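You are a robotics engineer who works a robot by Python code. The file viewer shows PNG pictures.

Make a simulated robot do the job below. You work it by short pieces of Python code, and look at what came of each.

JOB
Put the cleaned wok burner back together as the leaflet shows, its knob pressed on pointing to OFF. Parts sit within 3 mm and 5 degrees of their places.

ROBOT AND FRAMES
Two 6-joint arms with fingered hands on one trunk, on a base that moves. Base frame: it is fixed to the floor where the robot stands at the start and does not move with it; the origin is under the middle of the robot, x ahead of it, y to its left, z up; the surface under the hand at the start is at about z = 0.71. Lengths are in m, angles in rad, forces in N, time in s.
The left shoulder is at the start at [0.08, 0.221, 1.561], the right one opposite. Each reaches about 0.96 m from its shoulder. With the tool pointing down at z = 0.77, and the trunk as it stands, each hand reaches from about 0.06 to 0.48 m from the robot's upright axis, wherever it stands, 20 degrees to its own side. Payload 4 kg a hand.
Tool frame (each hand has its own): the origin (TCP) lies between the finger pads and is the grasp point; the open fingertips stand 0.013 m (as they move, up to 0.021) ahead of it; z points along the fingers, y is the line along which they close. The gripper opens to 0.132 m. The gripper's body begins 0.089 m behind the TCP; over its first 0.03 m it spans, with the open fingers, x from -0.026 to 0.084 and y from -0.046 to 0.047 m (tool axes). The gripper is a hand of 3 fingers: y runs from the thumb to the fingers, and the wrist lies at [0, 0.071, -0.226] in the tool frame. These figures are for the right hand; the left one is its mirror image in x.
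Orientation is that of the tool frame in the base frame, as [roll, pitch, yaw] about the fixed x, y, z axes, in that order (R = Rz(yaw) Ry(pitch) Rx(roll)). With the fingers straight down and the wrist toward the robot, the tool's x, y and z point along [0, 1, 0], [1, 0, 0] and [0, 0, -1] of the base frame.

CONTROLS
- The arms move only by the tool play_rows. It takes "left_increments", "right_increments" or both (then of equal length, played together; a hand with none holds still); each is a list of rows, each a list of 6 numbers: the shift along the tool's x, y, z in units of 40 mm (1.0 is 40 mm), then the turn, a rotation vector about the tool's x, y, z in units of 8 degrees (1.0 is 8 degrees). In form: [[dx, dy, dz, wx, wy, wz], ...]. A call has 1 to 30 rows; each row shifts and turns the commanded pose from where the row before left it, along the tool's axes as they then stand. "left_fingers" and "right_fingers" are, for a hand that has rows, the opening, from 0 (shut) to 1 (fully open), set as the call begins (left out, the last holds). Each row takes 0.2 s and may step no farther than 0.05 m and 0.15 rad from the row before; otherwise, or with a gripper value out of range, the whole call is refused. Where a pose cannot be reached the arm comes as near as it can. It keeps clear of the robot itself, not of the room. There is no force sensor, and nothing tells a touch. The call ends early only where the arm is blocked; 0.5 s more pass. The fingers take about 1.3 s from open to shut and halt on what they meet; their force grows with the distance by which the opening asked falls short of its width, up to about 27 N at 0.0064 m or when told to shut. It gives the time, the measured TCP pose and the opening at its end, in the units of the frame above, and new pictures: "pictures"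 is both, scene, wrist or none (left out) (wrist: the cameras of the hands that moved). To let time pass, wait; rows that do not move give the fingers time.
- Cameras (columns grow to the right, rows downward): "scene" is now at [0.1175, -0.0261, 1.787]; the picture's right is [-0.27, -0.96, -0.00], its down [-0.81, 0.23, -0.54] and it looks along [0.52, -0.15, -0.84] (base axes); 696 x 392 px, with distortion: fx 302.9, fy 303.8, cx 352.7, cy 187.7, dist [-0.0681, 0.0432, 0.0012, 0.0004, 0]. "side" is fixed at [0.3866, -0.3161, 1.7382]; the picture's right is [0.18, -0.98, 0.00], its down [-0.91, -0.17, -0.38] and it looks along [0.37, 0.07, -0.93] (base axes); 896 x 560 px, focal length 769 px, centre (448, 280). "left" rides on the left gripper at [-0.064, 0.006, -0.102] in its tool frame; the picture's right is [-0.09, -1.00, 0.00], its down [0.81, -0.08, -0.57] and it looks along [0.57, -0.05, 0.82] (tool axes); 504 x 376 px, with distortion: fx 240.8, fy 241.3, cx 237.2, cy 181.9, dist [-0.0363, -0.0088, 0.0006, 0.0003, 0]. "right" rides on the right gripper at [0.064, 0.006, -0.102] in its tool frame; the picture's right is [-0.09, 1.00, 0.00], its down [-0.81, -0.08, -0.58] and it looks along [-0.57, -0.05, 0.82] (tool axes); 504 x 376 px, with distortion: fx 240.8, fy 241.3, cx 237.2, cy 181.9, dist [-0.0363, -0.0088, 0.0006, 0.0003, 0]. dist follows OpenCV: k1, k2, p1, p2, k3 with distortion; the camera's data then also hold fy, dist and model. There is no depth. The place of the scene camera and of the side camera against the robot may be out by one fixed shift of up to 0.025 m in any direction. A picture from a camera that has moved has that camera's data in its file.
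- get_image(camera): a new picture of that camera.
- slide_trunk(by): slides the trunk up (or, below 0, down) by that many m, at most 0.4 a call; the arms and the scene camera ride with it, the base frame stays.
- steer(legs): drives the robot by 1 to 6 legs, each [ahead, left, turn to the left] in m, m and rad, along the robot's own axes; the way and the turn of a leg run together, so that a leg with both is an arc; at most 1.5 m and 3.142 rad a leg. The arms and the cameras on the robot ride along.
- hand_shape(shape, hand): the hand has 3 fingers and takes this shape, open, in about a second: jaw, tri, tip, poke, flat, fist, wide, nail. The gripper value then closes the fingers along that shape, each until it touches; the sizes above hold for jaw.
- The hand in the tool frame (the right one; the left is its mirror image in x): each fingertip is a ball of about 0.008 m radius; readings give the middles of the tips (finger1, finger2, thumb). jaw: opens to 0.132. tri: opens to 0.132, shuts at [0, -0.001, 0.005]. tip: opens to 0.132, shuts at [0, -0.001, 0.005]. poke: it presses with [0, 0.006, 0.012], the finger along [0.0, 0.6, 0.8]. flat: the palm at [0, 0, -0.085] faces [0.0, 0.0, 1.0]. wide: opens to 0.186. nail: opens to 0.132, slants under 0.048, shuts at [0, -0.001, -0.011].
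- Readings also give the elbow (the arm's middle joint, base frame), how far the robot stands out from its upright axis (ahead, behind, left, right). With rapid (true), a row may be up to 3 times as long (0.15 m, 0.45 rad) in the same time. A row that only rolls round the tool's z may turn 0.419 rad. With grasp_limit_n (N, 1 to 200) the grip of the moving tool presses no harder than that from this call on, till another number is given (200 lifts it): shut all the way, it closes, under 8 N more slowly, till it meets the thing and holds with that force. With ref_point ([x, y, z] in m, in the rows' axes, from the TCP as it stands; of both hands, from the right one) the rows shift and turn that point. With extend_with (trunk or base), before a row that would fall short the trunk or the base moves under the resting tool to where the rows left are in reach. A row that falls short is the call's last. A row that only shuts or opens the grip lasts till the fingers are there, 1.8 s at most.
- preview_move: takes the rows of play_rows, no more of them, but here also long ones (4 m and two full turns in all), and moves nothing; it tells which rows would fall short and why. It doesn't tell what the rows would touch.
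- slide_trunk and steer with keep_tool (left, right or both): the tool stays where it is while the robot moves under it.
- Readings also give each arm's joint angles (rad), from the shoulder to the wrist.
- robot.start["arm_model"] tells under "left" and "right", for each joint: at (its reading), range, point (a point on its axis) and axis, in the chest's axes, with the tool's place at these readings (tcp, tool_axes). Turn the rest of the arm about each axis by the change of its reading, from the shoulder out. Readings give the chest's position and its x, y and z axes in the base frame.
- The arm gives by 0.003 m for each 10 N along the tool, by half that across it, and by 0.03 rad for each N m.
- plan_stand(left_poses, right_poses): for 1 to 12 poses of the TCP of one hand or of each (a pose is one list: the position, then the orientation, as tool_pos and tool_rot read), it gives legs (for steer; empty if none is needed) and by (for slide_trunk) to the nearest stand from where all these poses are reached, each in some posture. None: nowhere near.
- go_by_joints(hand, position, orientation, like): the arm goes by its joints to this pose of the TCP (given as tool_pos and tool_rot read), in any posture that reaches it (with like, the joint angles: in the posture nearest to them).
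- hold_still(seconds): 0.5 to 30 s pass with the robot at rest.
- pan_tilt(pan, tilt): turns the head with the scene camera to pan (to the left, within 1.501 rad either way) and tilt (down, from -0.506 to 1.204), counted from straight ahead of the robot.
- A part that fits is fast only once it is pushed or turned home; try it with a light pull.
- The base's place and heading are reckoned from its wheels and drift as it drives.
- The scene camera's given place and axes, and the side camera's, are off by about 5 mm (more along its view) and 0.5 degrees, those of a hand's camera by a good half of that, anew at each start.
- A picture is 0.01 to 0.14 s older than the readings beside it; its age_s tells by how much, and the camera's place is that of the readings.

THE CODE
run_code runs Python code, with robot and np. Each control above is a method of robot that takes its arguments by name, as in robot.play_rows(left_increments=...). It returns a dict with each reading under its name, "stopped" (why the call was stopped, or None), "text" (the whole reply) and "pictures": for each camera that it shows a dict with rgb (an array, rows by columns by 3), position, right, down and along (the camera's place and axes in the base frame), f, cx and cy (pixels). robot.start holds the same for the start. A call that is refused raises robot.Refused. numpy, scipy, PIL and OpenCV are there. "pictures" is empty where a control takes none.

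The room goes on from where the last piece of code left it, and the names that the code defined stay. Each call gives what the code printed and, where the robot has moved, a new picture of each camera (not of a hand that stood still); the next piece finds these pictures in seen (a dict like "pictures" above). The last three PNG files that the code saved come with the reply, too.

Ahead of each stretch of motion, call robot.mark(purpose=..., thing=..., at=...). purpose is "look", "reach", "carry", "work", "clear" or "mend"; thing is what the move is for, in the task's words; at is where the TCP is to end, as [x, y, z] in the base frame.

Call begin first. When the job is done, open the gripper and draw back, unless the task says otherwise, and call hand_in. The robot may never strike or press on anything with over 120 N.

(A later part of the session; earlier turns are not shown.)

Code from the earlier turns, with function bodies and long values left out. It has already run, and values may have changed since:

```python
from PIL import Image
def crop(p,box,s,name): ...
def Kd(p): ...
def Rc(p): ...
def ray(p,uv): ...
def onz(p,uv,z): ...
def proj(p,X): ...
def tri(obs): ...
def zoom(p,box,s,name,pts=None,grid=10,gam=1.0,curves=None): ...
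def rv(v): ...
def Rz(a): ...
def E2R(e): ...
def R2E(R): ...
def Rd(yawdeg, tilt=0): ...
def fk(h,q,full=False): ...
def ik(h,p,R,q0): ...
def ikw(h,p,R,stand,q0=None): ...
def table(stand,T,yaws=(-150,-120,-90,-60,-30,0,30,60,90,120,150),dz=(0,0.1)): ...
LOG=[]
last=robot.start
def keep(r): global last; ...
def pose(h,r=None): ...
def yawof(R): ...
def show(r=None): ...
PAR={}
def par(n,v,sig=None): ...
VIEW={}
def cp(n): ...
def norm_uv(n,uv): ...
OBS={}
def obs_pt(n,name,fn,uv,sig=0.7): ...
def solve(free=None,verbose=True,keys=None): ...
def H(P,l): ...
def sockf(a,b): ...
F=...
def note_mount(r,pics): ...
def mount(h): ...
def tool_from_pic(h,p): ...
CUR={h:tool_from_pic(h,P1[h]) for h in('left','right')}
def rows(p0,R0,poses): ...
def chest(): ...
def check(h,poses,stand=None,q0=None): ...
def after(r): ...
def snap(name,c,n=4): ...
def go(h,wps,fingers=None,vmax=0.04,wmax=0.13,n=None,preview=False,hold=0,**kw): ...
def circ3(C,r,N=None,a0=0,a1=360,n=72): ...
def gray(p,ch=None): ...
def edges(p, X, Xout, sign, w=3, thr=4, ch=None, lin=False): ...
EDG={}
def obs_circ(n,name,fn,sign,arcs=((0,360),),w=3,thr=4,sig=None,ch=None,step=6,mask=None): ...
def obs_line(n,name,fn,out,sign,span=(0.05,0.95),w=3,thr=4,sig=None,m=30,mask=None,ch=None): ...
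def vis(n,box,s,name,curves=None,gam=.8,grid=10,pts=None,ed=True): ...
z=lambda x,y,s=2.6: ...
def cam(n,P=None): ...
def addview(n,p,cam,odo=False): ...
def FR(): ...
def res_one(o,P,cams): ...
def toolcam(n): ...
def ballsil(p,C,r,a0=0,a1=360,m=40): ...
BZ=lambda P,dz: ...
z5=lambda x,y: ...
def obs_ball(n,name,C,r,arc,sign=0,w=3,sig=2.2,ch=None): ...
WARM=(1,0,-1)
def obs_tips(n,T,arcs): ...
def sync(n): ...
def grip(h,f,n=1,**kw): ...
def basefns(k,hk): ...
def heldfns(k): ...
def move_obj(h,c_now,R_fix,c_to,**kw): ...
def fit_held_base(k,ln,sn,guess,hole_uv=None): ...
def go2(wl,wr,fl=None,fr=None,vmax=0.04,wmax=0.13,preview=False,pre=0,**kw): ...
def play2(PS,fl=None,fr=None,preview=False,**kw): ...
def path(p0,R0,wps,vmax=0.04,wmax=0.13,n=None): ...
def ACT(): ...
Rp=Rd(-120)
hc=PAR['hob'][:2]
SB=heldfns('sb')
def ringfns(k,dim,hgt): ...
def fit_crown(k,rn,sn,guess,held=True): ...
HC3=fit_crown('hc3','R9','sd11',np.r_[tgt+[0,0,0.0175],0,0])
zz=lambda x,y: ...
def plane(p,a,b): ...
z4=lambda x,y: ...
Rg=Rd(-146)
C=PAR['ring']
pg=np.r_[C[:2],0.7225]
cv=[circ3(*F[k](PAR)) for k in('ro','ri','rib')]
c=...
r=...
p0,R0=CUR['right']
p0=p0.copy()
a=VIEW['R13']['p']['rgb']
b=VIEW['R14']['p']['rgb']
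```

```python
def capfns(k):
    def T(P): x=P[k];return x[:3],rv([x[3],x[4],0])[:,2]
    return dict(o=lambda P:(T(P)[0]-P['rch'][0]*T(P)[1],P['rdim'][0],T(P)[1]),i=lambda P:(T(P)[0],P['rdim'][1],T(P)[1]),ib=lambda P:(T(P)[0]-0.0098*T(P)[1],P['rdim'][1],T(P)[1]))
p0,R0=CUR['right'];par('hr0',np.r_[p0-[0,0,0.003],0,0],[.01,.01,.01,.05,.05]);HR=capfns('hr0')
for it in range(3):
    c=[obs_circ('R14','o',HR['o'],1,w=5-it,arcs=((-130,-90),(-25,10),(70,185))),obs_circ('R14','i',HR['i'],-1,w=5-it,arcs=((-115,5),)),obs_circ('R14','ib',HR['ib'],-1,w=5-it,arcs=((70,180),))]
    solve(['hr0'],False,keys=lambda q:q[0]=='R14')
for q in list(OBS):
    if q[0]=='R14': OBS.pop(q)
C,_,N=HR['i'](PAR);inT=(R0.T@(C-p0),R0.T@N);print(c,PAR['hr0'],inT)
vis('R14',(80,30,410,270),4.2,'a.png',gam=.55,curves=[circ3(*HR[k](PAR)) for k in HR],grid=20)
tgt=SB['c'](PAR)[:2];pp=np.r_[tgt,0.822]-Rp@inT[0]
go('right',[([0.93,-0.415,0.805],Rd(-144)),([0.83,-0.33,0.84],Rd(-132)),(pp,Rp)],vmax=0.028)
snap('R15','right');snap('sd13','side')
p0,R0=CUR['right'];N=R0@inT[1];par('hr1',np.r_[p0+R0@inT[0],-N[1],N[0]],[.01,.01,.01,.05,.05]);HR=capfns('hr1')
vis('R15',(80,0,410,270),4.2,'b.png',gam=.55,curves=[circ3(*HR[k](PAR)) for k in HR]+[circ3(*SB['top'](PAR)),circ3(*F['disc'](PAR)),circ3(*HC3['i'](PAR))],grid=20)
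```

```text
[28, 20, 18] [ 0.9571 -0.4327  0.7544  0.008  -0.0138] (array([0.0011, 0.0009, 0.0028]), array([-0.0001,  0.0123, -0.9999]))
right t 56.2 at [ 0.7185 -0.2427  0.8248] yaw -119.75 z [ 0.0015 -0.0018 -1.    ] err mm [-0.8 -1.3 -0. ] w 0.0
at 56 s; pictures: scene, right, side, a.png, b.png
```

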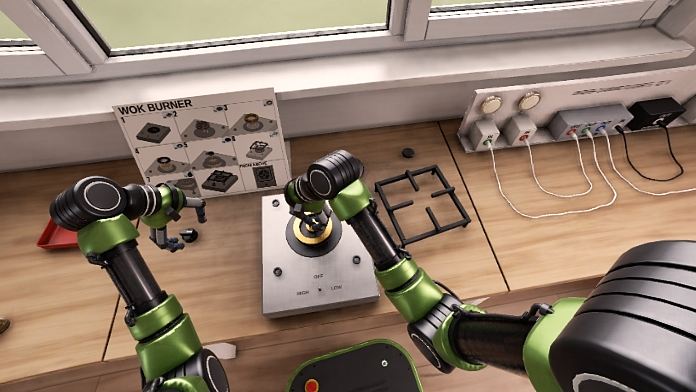

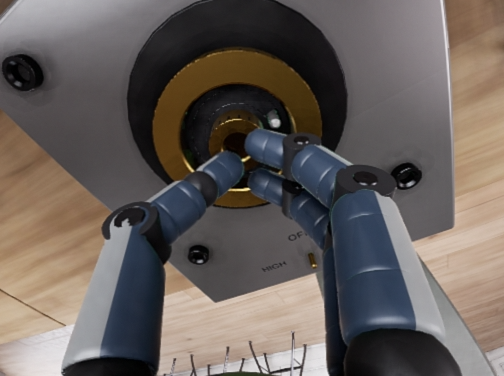

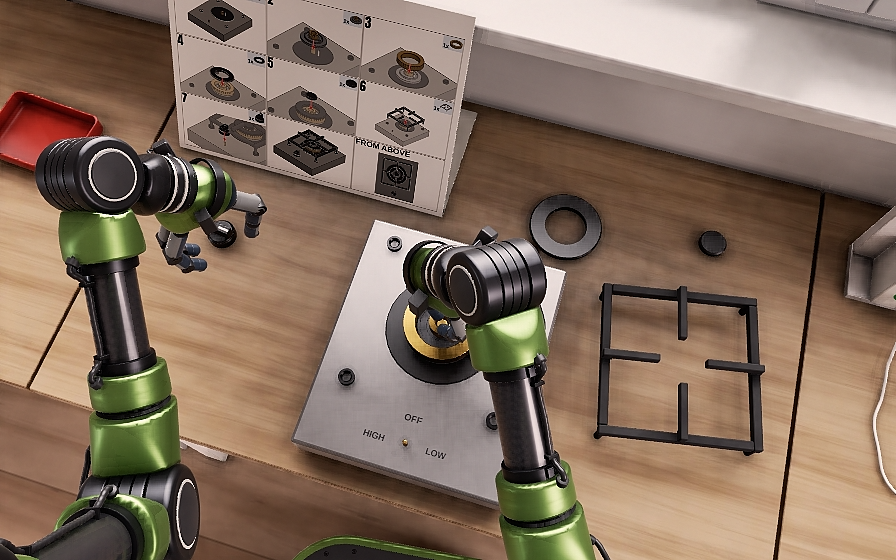

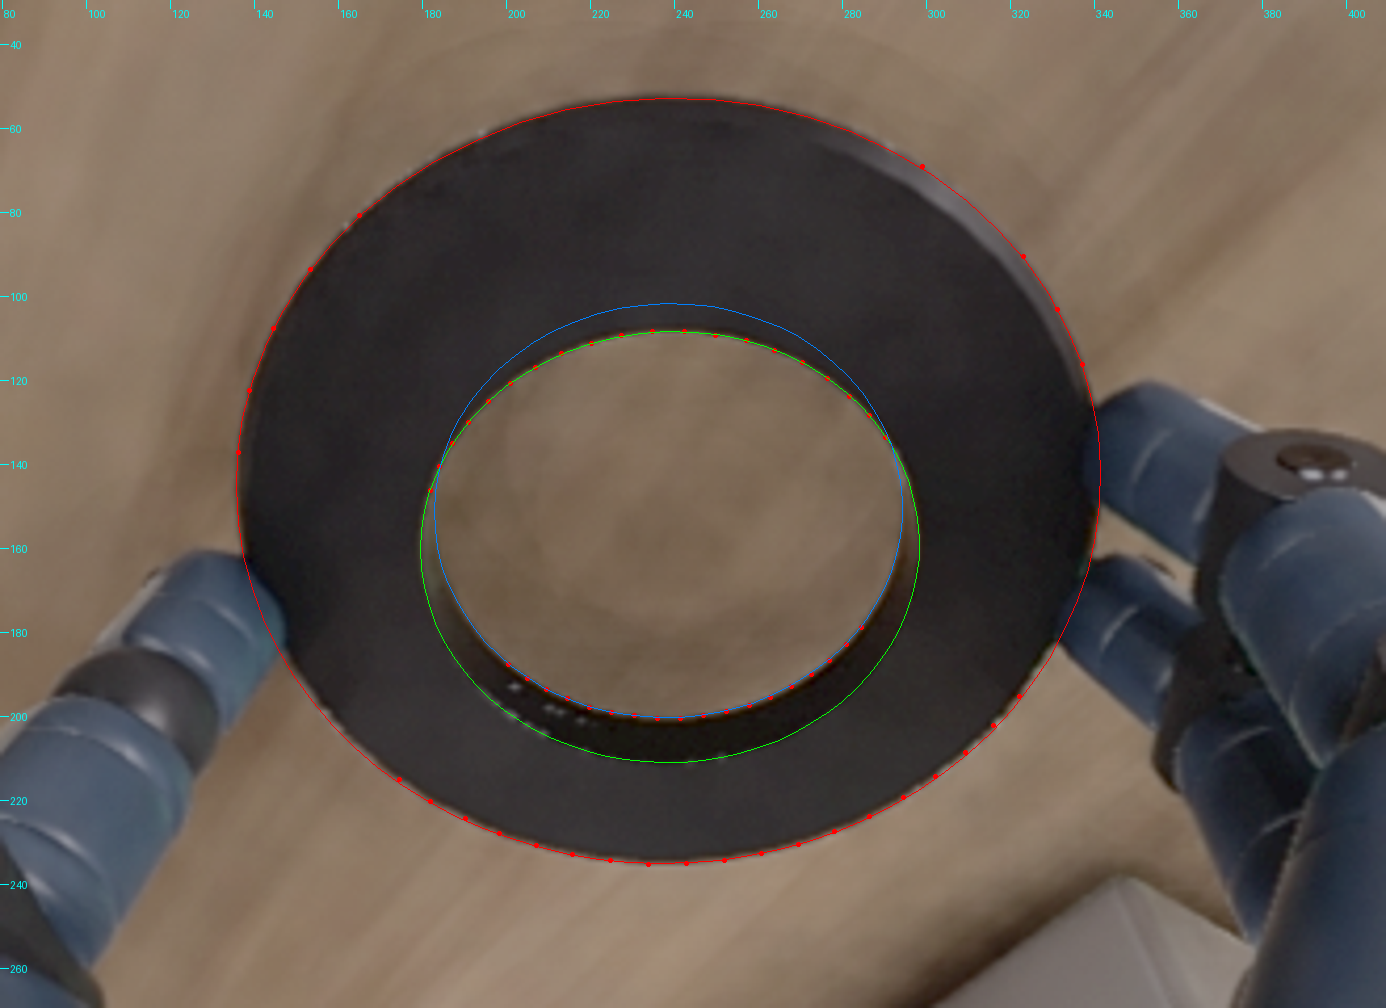

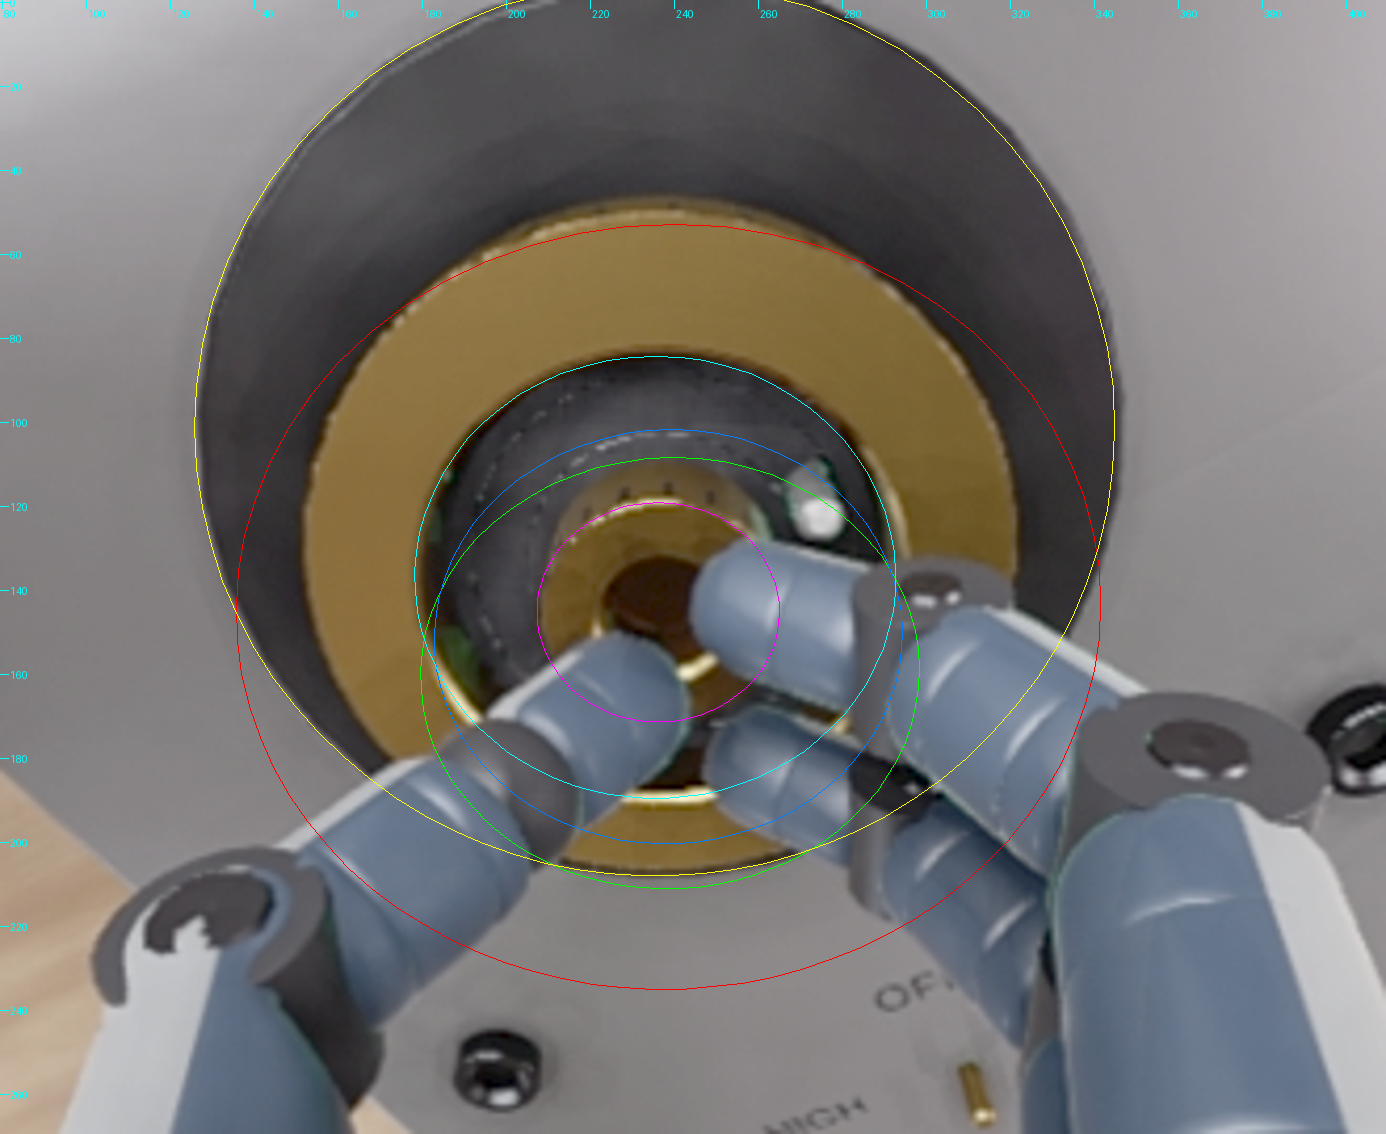

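```python
snap('sc3','scene')
par('ring2',onz(cp('sd13'),(565.5,225.5),0.7193))
G2=dict(o=lambda P:(np.r_[P['ring2'][:2],0.7178],P['rdim'][0]),i=lambda P:(np.r_[P['ring2'][:2],0.7193],P['rdim'][1]),ib=lambda P:(np.r_[P['ring2'][:2],0.71],P['rdim'][1]))
print(PAR['ring2'])
a=vis('sd13',(520,180,612,270),8,None,gam=.55)
b=vis('sd11',(553,165,645,255),8,None,gam=.55,ed=False)
im=Image.new('RGB',(a.width*2,a.height));im.paste(a,(0,0));im.paste(b,(a.width,0));im.save('a.png')
vis('sd13',(520,180,612,270),10,'b.png',gam=.55,curves=[circ3(*G2[k](PAR)) for k in G2])
print(last['text'])
```

```text
[ 0.9245 -0.3886  0.7193]
time: 56.2
left_tool_pos: [0.7516, 0.0392, 0.8629]
left_tool_rot: [3.14, -0.002, -2.446]
left_grip_width: 0.0558
left_shape: jaw
left_fingertips: [[-0.0121, 0.0352, 0.005], [0.0121, 0.0356, 0.004], [-0.0003, -0.0372, 0.004]]
left_joint angles: [0.278, 0.19, 0.0, 2.002, 0.649, -1.808, 2.269]
left_elbow: [0.413, 0.0107, 0.9222]
right_tool_pos: [0.7185, -0.2416, 0.8255]
right_tool_rot: [3.141, 0.0, -0.519]
right_grip_width: 0.0
right_shape: jaw
right_fingertips: [[0.0113, 0.0121, 0.0053], [-0.0121, 0.0123, 0.0048], [-0.0001, -0.0061, 0.0045]]
right_joint angles: [-0.401, 0.126, 0.0, 1.963, 0.398, -1.501, 2.587]
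right_elbow: [0.3892, -0.4276, 0.9151]
right joints allow a turn about the tool's z of: [0.349, -0.873]
trunk travel left (down, up): [-0.534, 0.306]
robot x, y, heading: [0.2347, -0.2358, 0.004]
stands out: [0.59, 0.29, 0.391, 0.314]
chest position: [0.2347, -0.2401, 1.2814]
chest axes: [[1.0, 0.0032, -0.0022], [-0.0032, 1.0, -0.0006], [0.0022, 0.0006, 1.0]]
head pan, tilt: [-0.278, 0.998]
at 56 s; pictures: a.png, b.png
```

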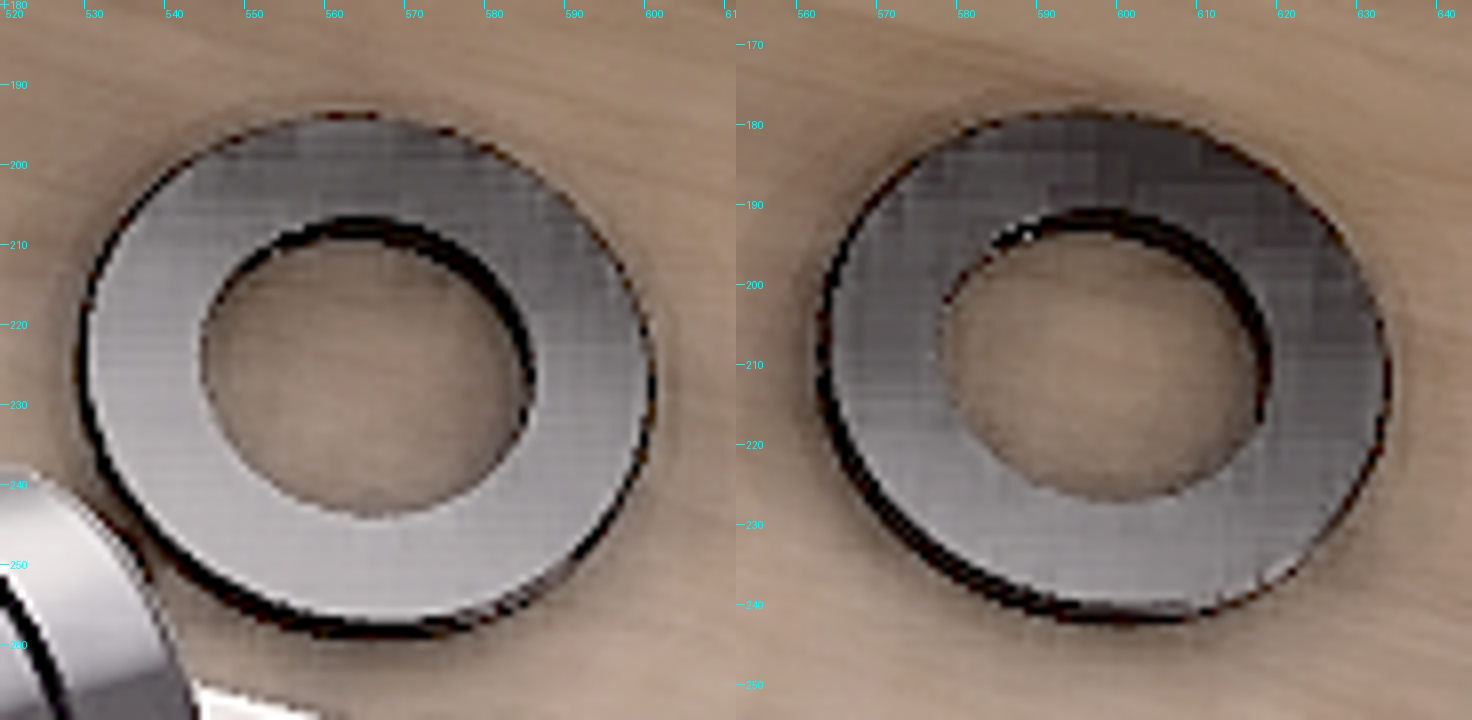

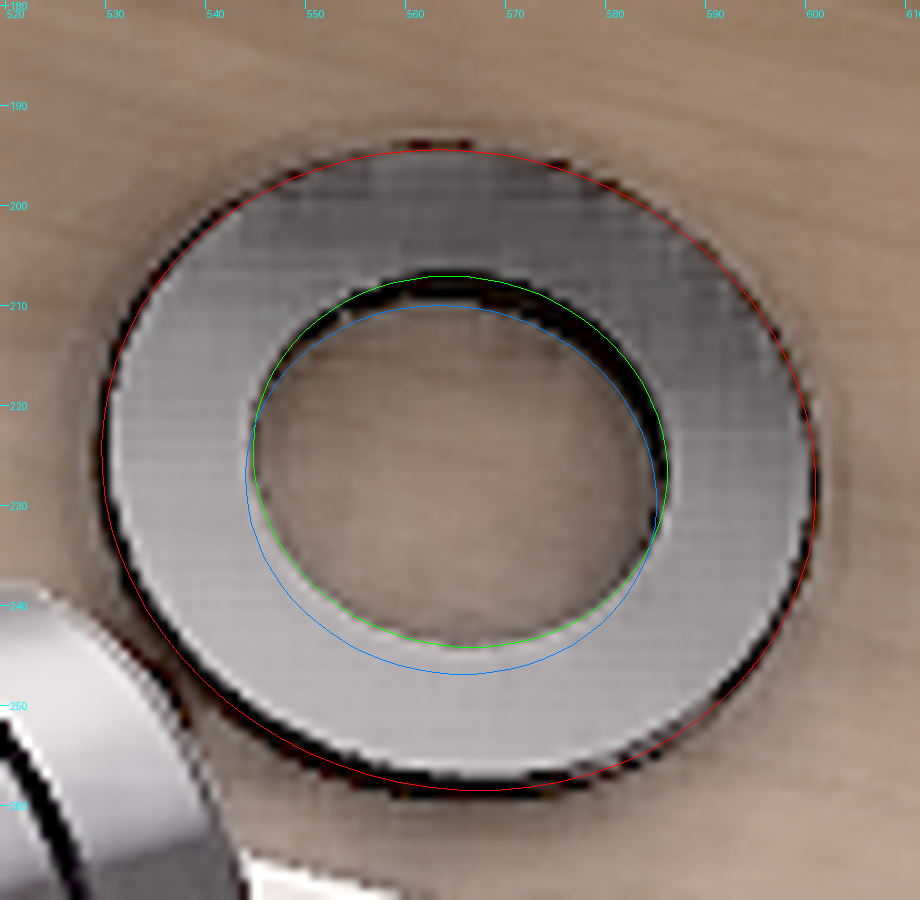

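```python
zr=lambda x,y:(185+x/4.5-.5,y/4.5-.5)
zs=lambda x,y:(580+x/6-.5,270+y/6-.5)
S13=cp('sd13');R2c=cp('R2')
print('FL outer top',tri([(S13,zs(144,79)),(R2c,zr(63,413))]))
print('NL outer top',tri([(S13,zs(110,982)),(R2c,zr(699,855))]))
print('NR outer top',tri([(S13,(762.5,450.5)),(R2c,zr(1427,215))]))
print('NR foot',tri([(S13,(748,453)),(R2c,zr(1255,190))]))
print('NL foot',tri([(S13,zs(101,993)),(R2c,zr(657,760))]))
print('L prong tip top',tri([(S13,zs(483,526)),(R2c,zr(668,446))]))
print('L prong out top',tri([(S13,zs(145,490)),(R2c,zr(436,696))]))
print('R prong tip top',tri([(S13,zs(772,557)),(R2c,zr(918,170))]))
vis('sd13',(585,275,775,465),7,'a.png',gam=.55)
```

```text
FL outer top (array([ 0.8301, -0.4481,  0.7509]), [array([0.1, 0.2]), array([-0.3,  0.1])])
NL outer top (array([ 0.623 , -0.4621,  0.7501]), [array([0.2, 0.1]), array([-0.3,  0.1])])
NR outer top (array([ 0.6378, -0.6687,  0.7515]), [array([ 0.6, -0.1]), array([-0.7,  0.6])])
NR foot (array([ 0.6414, -0.6648,  0.7079]), [array([-0.4,  0. ]), array([ 0.4, -0.3])])
NL foot (array([ 0.6289, -0.4667,  0.7116]), [array([0.5, 0.2]), array([-0.5,  0.2])])
L prong tip top (array([ 0.7314, -0.5278,  0.7687]), [array([-0.2, -0.1]), array([ 0.3, -0.1])])
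L prong out top (array([ 0.7266, -0.4555,  0.7684]), [array([0.2, 0.1]), array([-0.2,  0.1])])
R prong tip top (array([ 0.7358, -0.5902,  0.7674]), [array([-0., -0.]), array([ 0., -0.])])
at 56 s; pictures: a.png
```

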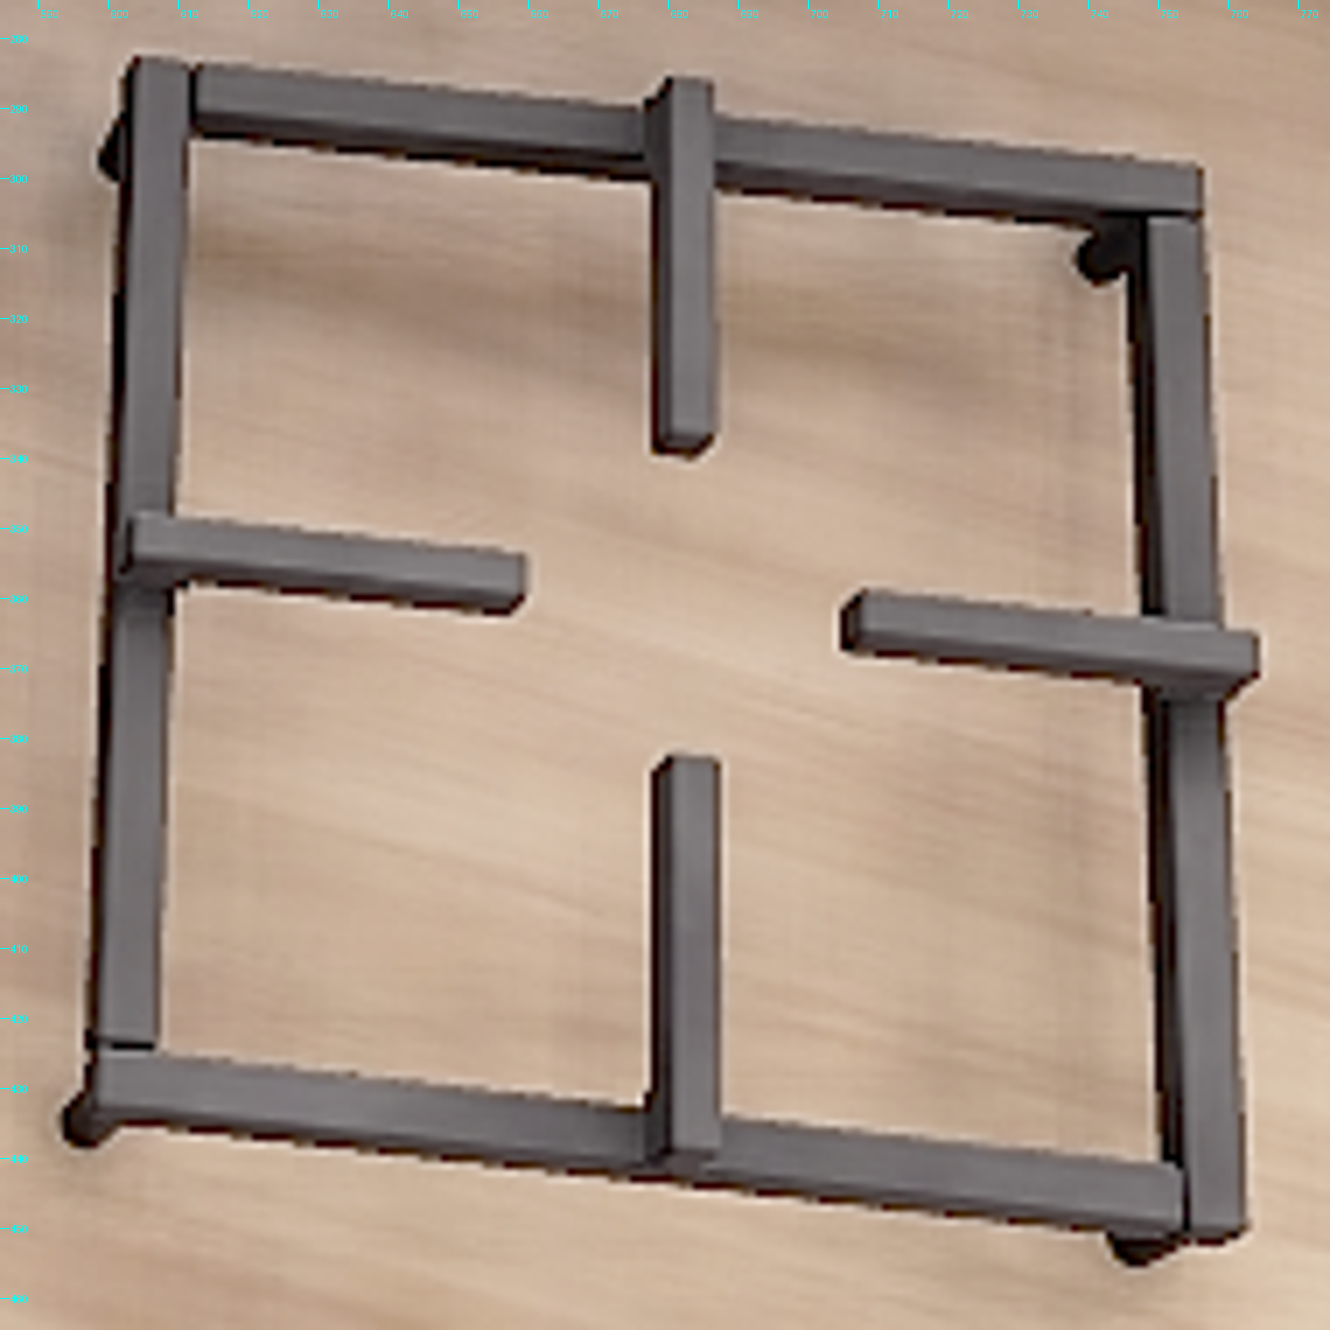

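```python
C=PAR['ring2'];Rg=Rd(-120,-0.7)
robot.mark(purpose='mend',thing='ring cap',at=[C[0],C[1],0.720])
go('right',[([0.82,-0.31,0.835],Rd(-120)),([0.91,-0.378,0.80],Rg),([C[0],C[1],0.745],Rg)],fingers=0.92)
snap('R16','right')
for it in range(3):
    c=[obs_circ('R16','ro',G2['o'],1,w=5-it,arcs=((-130,-85),(-30,20),(90,200)),ch=WARM,thr=1.5),obs_circ('R16','ri2',G2['i'],-1,w=5-it,arcs=((-90,30),),thr=1.5,ch=WARM),
       obs_circ('sd13','ro',G2['o'],1,w=2,arcs=((-120,50),),ch=WARM,thr=2),obs_circ('sd13','ri',G2['i'],-1,w=2,arcs=((90,220),),ch=WARM,thr=2)]
    solve(['ring2','v_R16'],False)
print(c,PAR['ring2'],PAR['v_R16'],sync('R16'))
vis('R16',(60,10,440,300),3.6,'a.png',gam=.55,curves=[circ3(*G2[k](PAR)) for k in G2],grid=20)
```

```text
right t 58.9 at [ 0.9232 -0.3884  0.7446] yaw -119.98 z [-0.0073 -0.0106 -0.9999] err mm [-1.3  0.2 -0.4] w 0.121
[31, 18, 28, 21] [ 0.9254 -0.3887  0.7193] [ 0.      0.0006 -0.0014  0.001   0.0006 -0.0002] (array([ 0.9232, -0.3877,  0.7432]), array([[ 0.8661, -0.4999, -0.0079],
       [-0.4999, -0.866 , -0.0096],
       [-0.002 ,  0.0122, -0.9999]]))
at 59 s; pictures: scene, right, side, a.png
```

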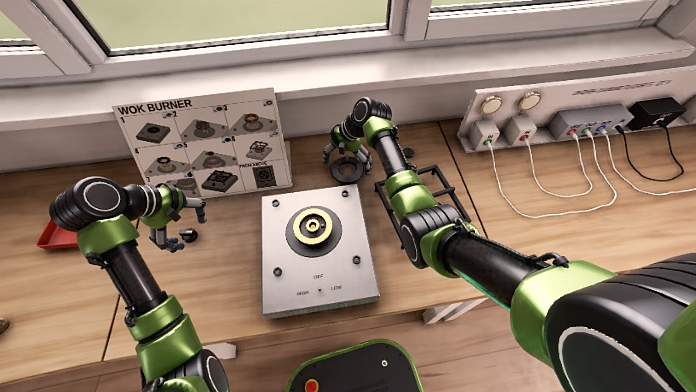

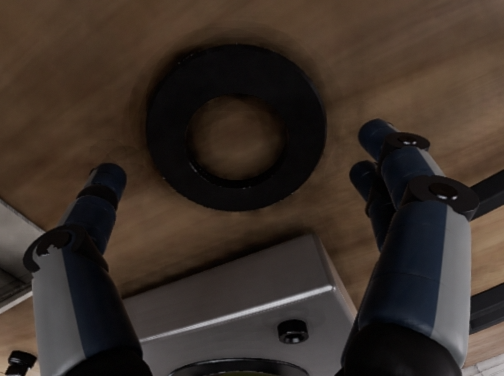

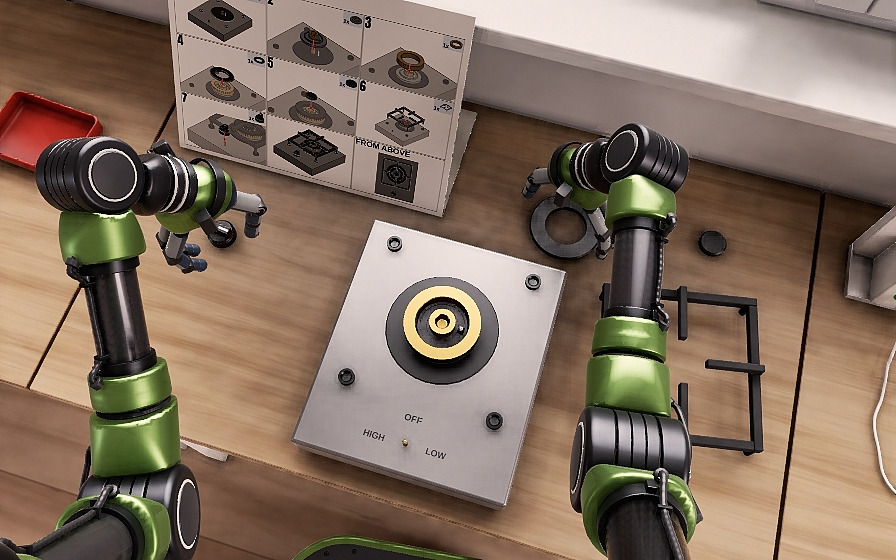

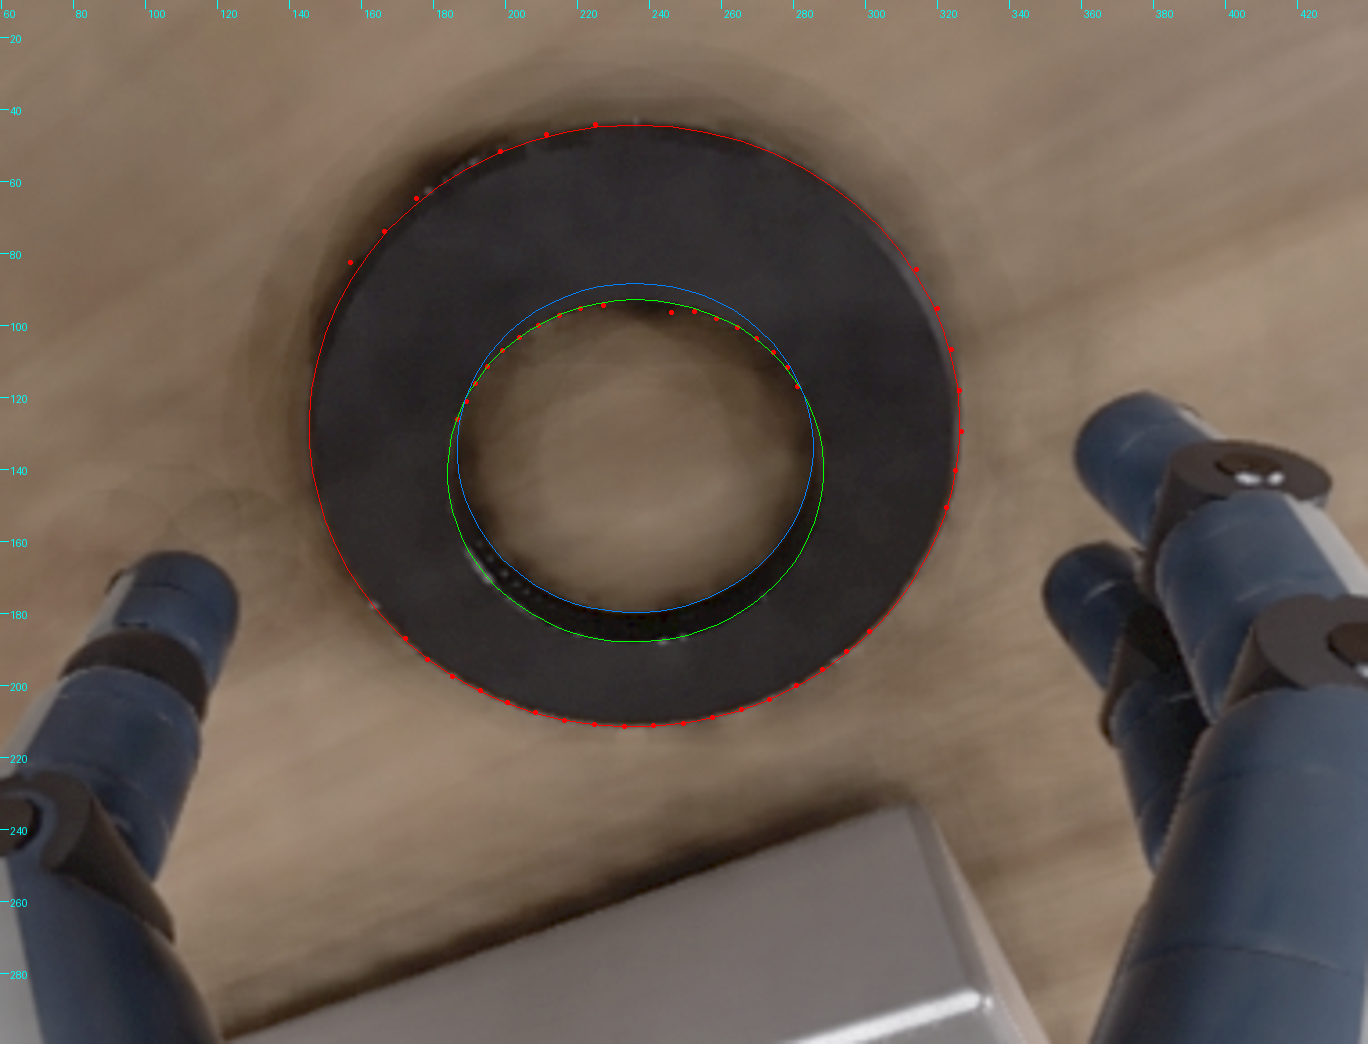

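```python
C=PAR['ring2'];pg=np.r_[C[:2],0.7170]
go('right',[(pg+[0,0,0.014],Rg),(pg,Rg)],vmax=0.008,fingers=0.87)
def loc_ring(n):
    snap(n,'right')
    for it in range(3):
        c=[obs_circ(n,'ro',G2['o'],1,w=5-it,arcs=((-110,-75),(-30,20),(100,200)),ch=WARM,thr=1.5),obs_circ(n,'ri2',G2['i'],-1,w=5-it,arcs=((-90,30),),thr=1.5,ch=WARM)]
        solve(['v_'+n],False,keys=lambda q:q[0]==n)
    for q in list(OBS):
        if q[0]==n: OBS.pop(q)
    print(c,PAR['v_'+n],sync(n),last['right_fingertips'])
    vis(n,(80,30,410,270),4.2,'a.png',gam=.55,curves=[circ3(*G2[k](PAR)) for k in G2],grid=20)
loc_ring('R17')
```

```text
right t 60.3 at [ 0.9264 -0.3891  0.7218] yaw -120.04 z [-0.0051 -0.0093 -0.9999] err mm [ 1.  -0.5  4.8] w 0.1152
[26, 18] [ 0.0005  0.     -0.0012  0.001   0.001  -0.0001] (array([ 0.9268, -0.389 ,  0.7207]), array([[ 0.8656, -0.5006, -0.0061],
       [-0.5007, -0.8656, -0.0083],
       [-0.0012,  0.0102, -0.9999]])) [[0.0125, 0.0657, 0.0048], [-0.0121, 0.0655, 0.0043], [-0.0003, -0.066, 0.0041]]
at 60 s; pictures: scene, right, side, a.png
```

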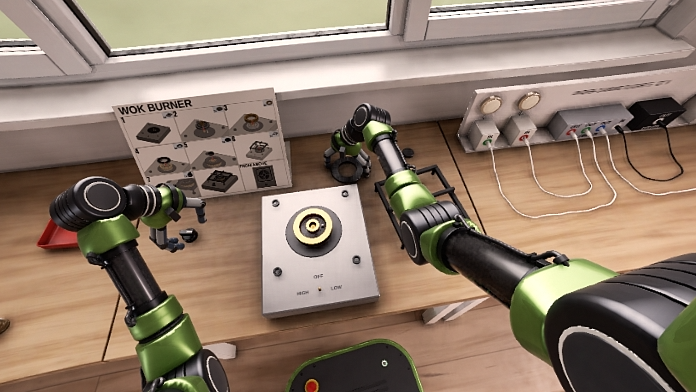

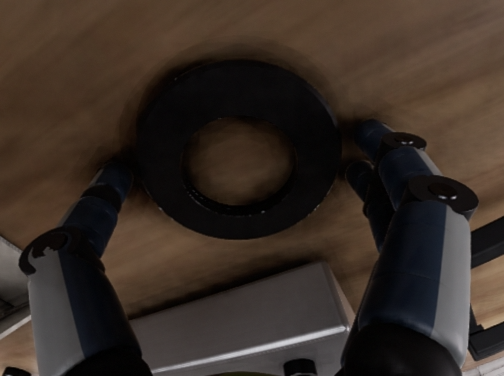

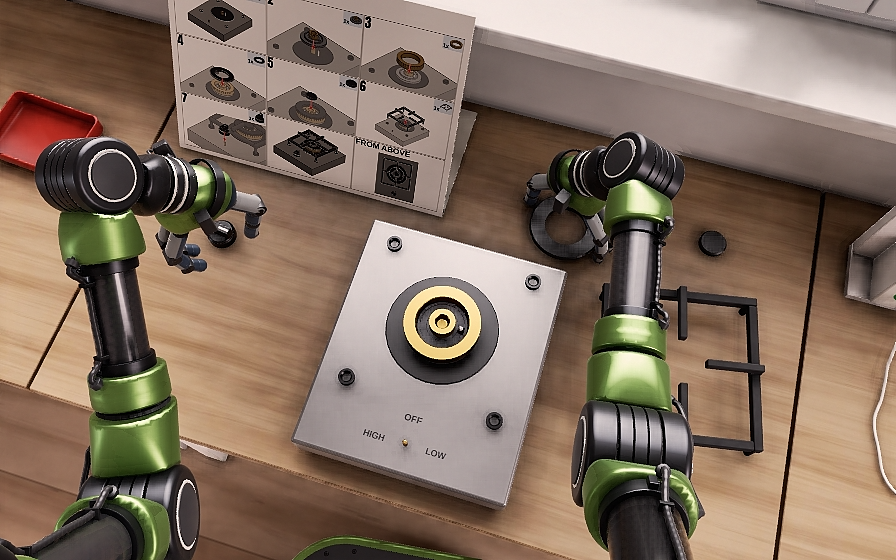

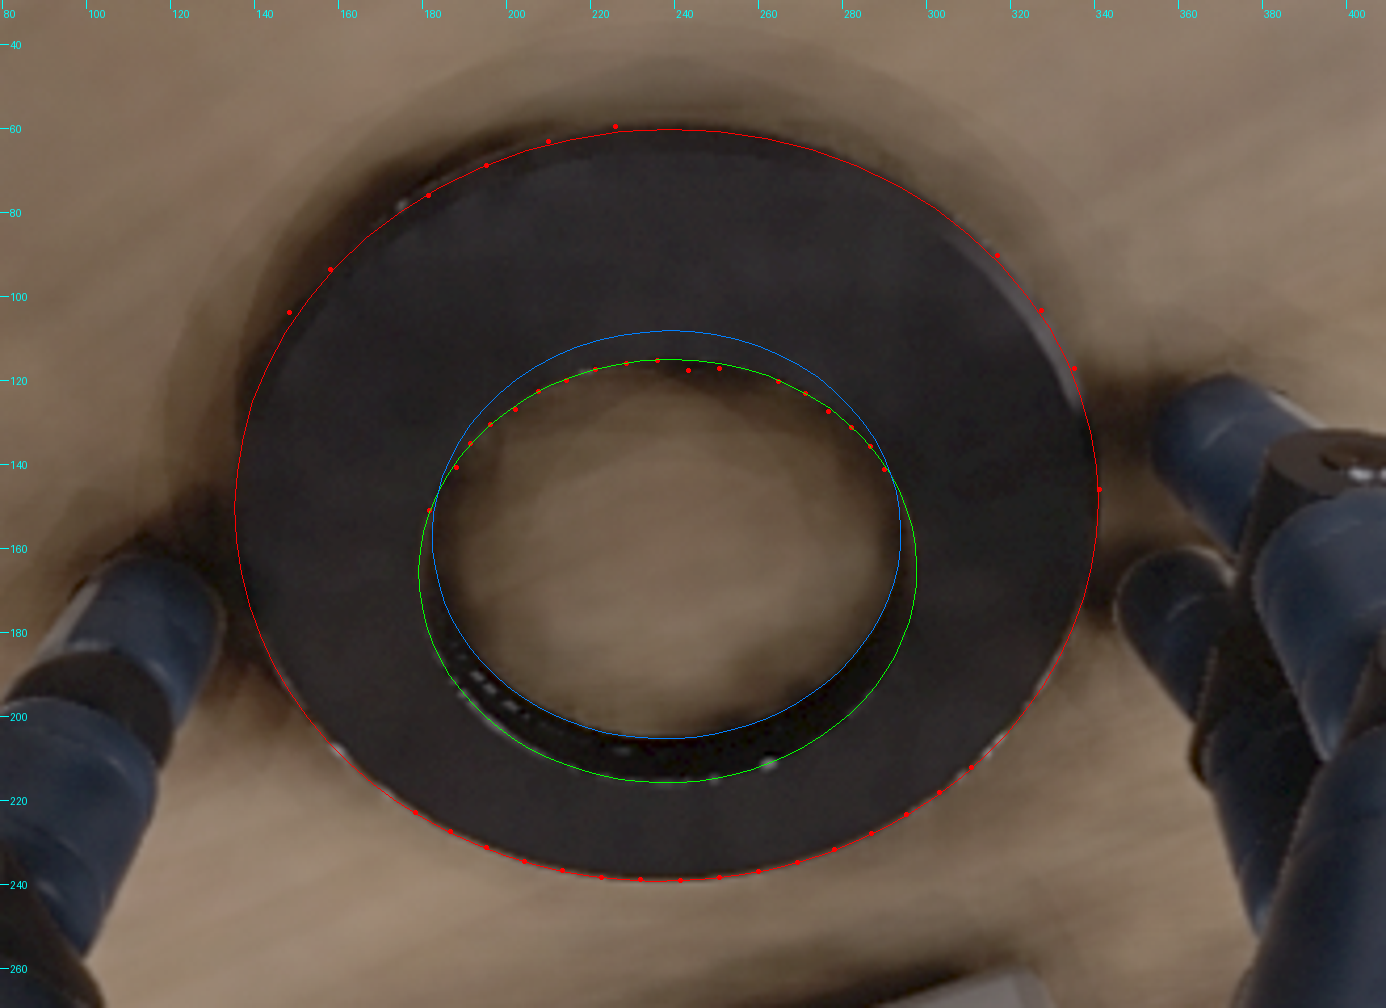

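```python
grip('right',0,grasp_limit_n=20)
snap('R18','right')
def held_ring(n,guess=None,arcs=None):
    p0,R0=CUR['right'];par('hr',np.r_[p0-[0,0,0.002],0,0] if guess is None else guess,[.01,.01,.01,.05,.05]);HR=capfns('hr')
    y=yawof(R0)+120
    A=lambda *a:tuple((s+y,e+y) for s,e in a)
    for it in range(3):
        c=[obs_circ(n,'o',HR['o'],1,w=5-it,arcs=A((-104,-64),(1,36),(96,211))),obs_circ(n,'i',HR['i'],-1,w=5-it,arcs=A((-89,31))),obs_circ(n,'ib',HR['ib'],-1,w=5-it,arcs=A((96,206)))]
        solve(['hr'],False,keys=lambda q:q[0]==n)
    for q in list(OBS):
        if q[0]==n: OBS.pop(q)
    C,_,N=HR['i'](PAR);inT=(R0.T@(C-p0),R0.T@N);print(c,PAR['hr'],inT)
    return HR,inT
robot.mark(purpose='carry',thing='ring cap',at=[hc[0],hc[1],0.805])
p0,R0=CUR['right']
go('right',[(p0+[0,0,0.022],R0)],vmax=0.007)
snap('R19','right');HR,inT=held_ring('R19');print(last['right_fingertips'])
a=VIEW['R18']['p']['rgb'];b=VIEW['R19']['p']['rgb']
zoom(np.concatenate([a[30:270,80:410],b[30:270,80:410]],1),(0,0,660,240),2.2,'a.png',gam=.55,grid=0)
vis('R19',(80,30,410,270),4.2,'b.png',gam=.55,curves=[circ3(*HR[k](PAR)) for k in HR],grid=20)
```

```text
t 61.2 w 0.1012 tips [[0.0123, 0.0612, 0.0056], [-0.0122, 0.0614, 0.005], [-0.0008, -0.0599, 0.0029]] at [ 0.9263 -0.3885  0.7221]
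right t 62.8 at [ 0.9264 -0.3889  0.7408] yaw -119.94 z [-0.0077 -0.014  -0.9999] err mm [ 0.1 -0.3 -3.3] w 0.0283
Traceback (most recent call last):
  File "code56", line 18, in <module>
    snap('R19','right');HR,inT=held_ring('R19');print(last['right_fingertips'])
                               ~~~~~~~~~^^^^^^^
  File "code56", line 10, in held_ring
    solve(['hr'],False,keys=lambda q:q[0]==n)
    ~~~~~^^^^^^^^^^^^^^^^^^^^^^^^^^^^^^^^^^^^
  File "code11", line 55, in solve
    s=least_squares(fun,x0,x_scale=1e-3,method='lm');PAR.update(un(s.x))
  File "code11", line 53, in fun
    r=np.concatenate([res_one(o,P,cams) for o in O.values()]);r=np.sign(r)*np.sqrt(8*(np.sqrt(1+r*r/4)-1))
ValueError: need at least one array to concatenate
at 63 s; pictures: scene, right, side
```

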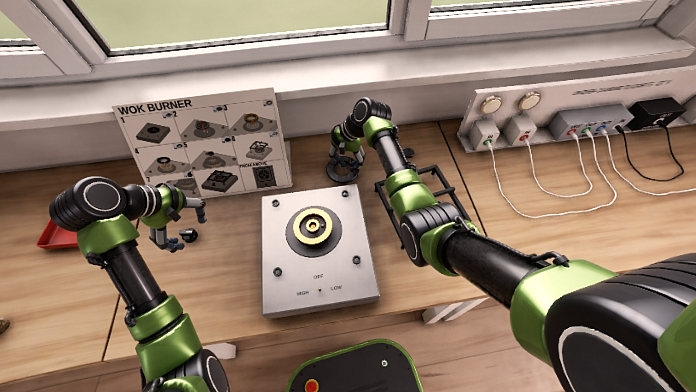

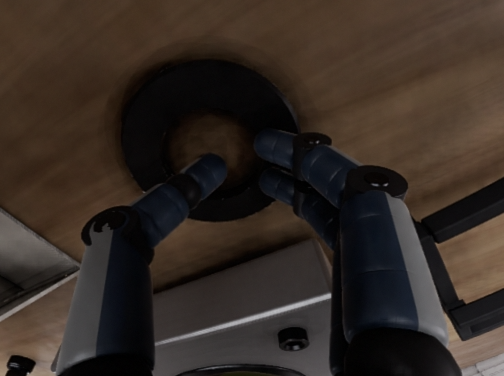

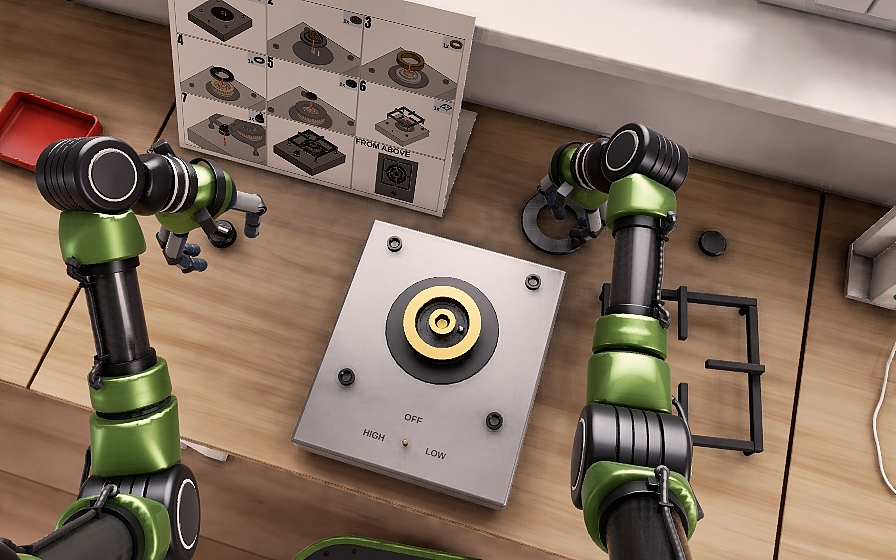

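```python
ims=[]
for n in('R13','R14','R17','R18'):
    a=VIEW[n]['p']['rgb'];ims.append(np.concatenate([a[140:220,85:175],a[110:190,315:405]],0))
zoom(np.concatenate(ims,1),(0,0,360,160),4.2,'a.png',gam=.45,grid=0)
snap('R20','right');snap('sd14','side')
par('ring2',onz(cp('sd14'),(556,221),0.7193))
for q in list(OBS):
    if q[0] in('R16','sd13'): OBS.pop(q);EDG.pop(q,None)
for it in range(3):
    c=[obs_circ('R20','ro',G2['o'],1,w=6-it*2+1,arcs=((-80,-20),(30,90),(140,165)),ch=WARM,thr=1.5),obs_circ('R20','ri2',G2['i'],-1,w=6-it*2+1,arcs=((-50,60),),thr=1.5,ch=WARM),
       obs_circ('sd14','ro',G2['o'],1,w=3,arcs=((50,190),),thr=2)]
    solve(['ring2'],False)
print(c,PAR['ring2'],CUR['right'])
vis('R20',(60,10,440,300),3.6,'b.png',gam=.55,curves=[circ3(*G2[k](PAR)) for k in G2],grid=20)
print([(r['time'],r['right_grip_width'],r['right_fingertips']) for r in LOG[-9:]])
```

```text
[23, 10, 23] [ 0.9319 -0.3744  0.7193] (array([ 0.9266, -0.389 ,  0.7407]), array([[ 0.8665, -0.4991, -0.0077],
       [-0.4992, -0.8664, -0.0139],
       [ 0.0003,  0.0159, -0.9999]]))
[(48.4, 0.1276, [[0.0115, 0.0724, 0.0053], [-0.0118, 0.0721, 0.0054], [0.0001, -0.0727, 0.0035]]), (49.7, 0.1276, [[0.0115, 0.0724, 0.0053], [-0.0118, 0.0721, 0.0054], [0.0001, -0.0727, 0.0035]]), (51.2, 0.0982, [[0.013, 0.058, 0.0055], [-0.012, 0.0578, 0.0054], [-0.0002, -0.0601, 0.0047]]), (52.8, 0.0973, [[0.013, 0.058, 0.0055], [-0.012, 0.0578, 0.0054], [0.0004, -0.0575, 0.0039]]), (56.2, 0.0, [[0.0113, 0.0121, 0.0053], [-0.0121, 0.0123, 0.0048], [-0.0001, -0.0061, 0.0045]]), (58.9, 0.121, [[0.0119, 0.069, 0.0053], [-0.0121, 0.0685, 0.0043], [0.0005, -0.0697, 0.0042]]), (60.3, 0.1152, [[0.0125, 0.0657, 0.0048], [-0.0121, 0.0655, 0.0043], [-0.0003, -0.066, 0.0041]]), (61.2, 0.1012, [[0.0123, 0.0612, 0.0056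], [-0.0122, 0.0614, 0.005], [-0.0008, -0.0599, 0.0029]]), (62.8, 0.0283, [[0.012, 0.0236, 0.0054], [-0.0121, 0.0248, 0.0046], [0.0, -0.0212, 0.0039]])]
at 64 s; pictures: a.png, b.png
```

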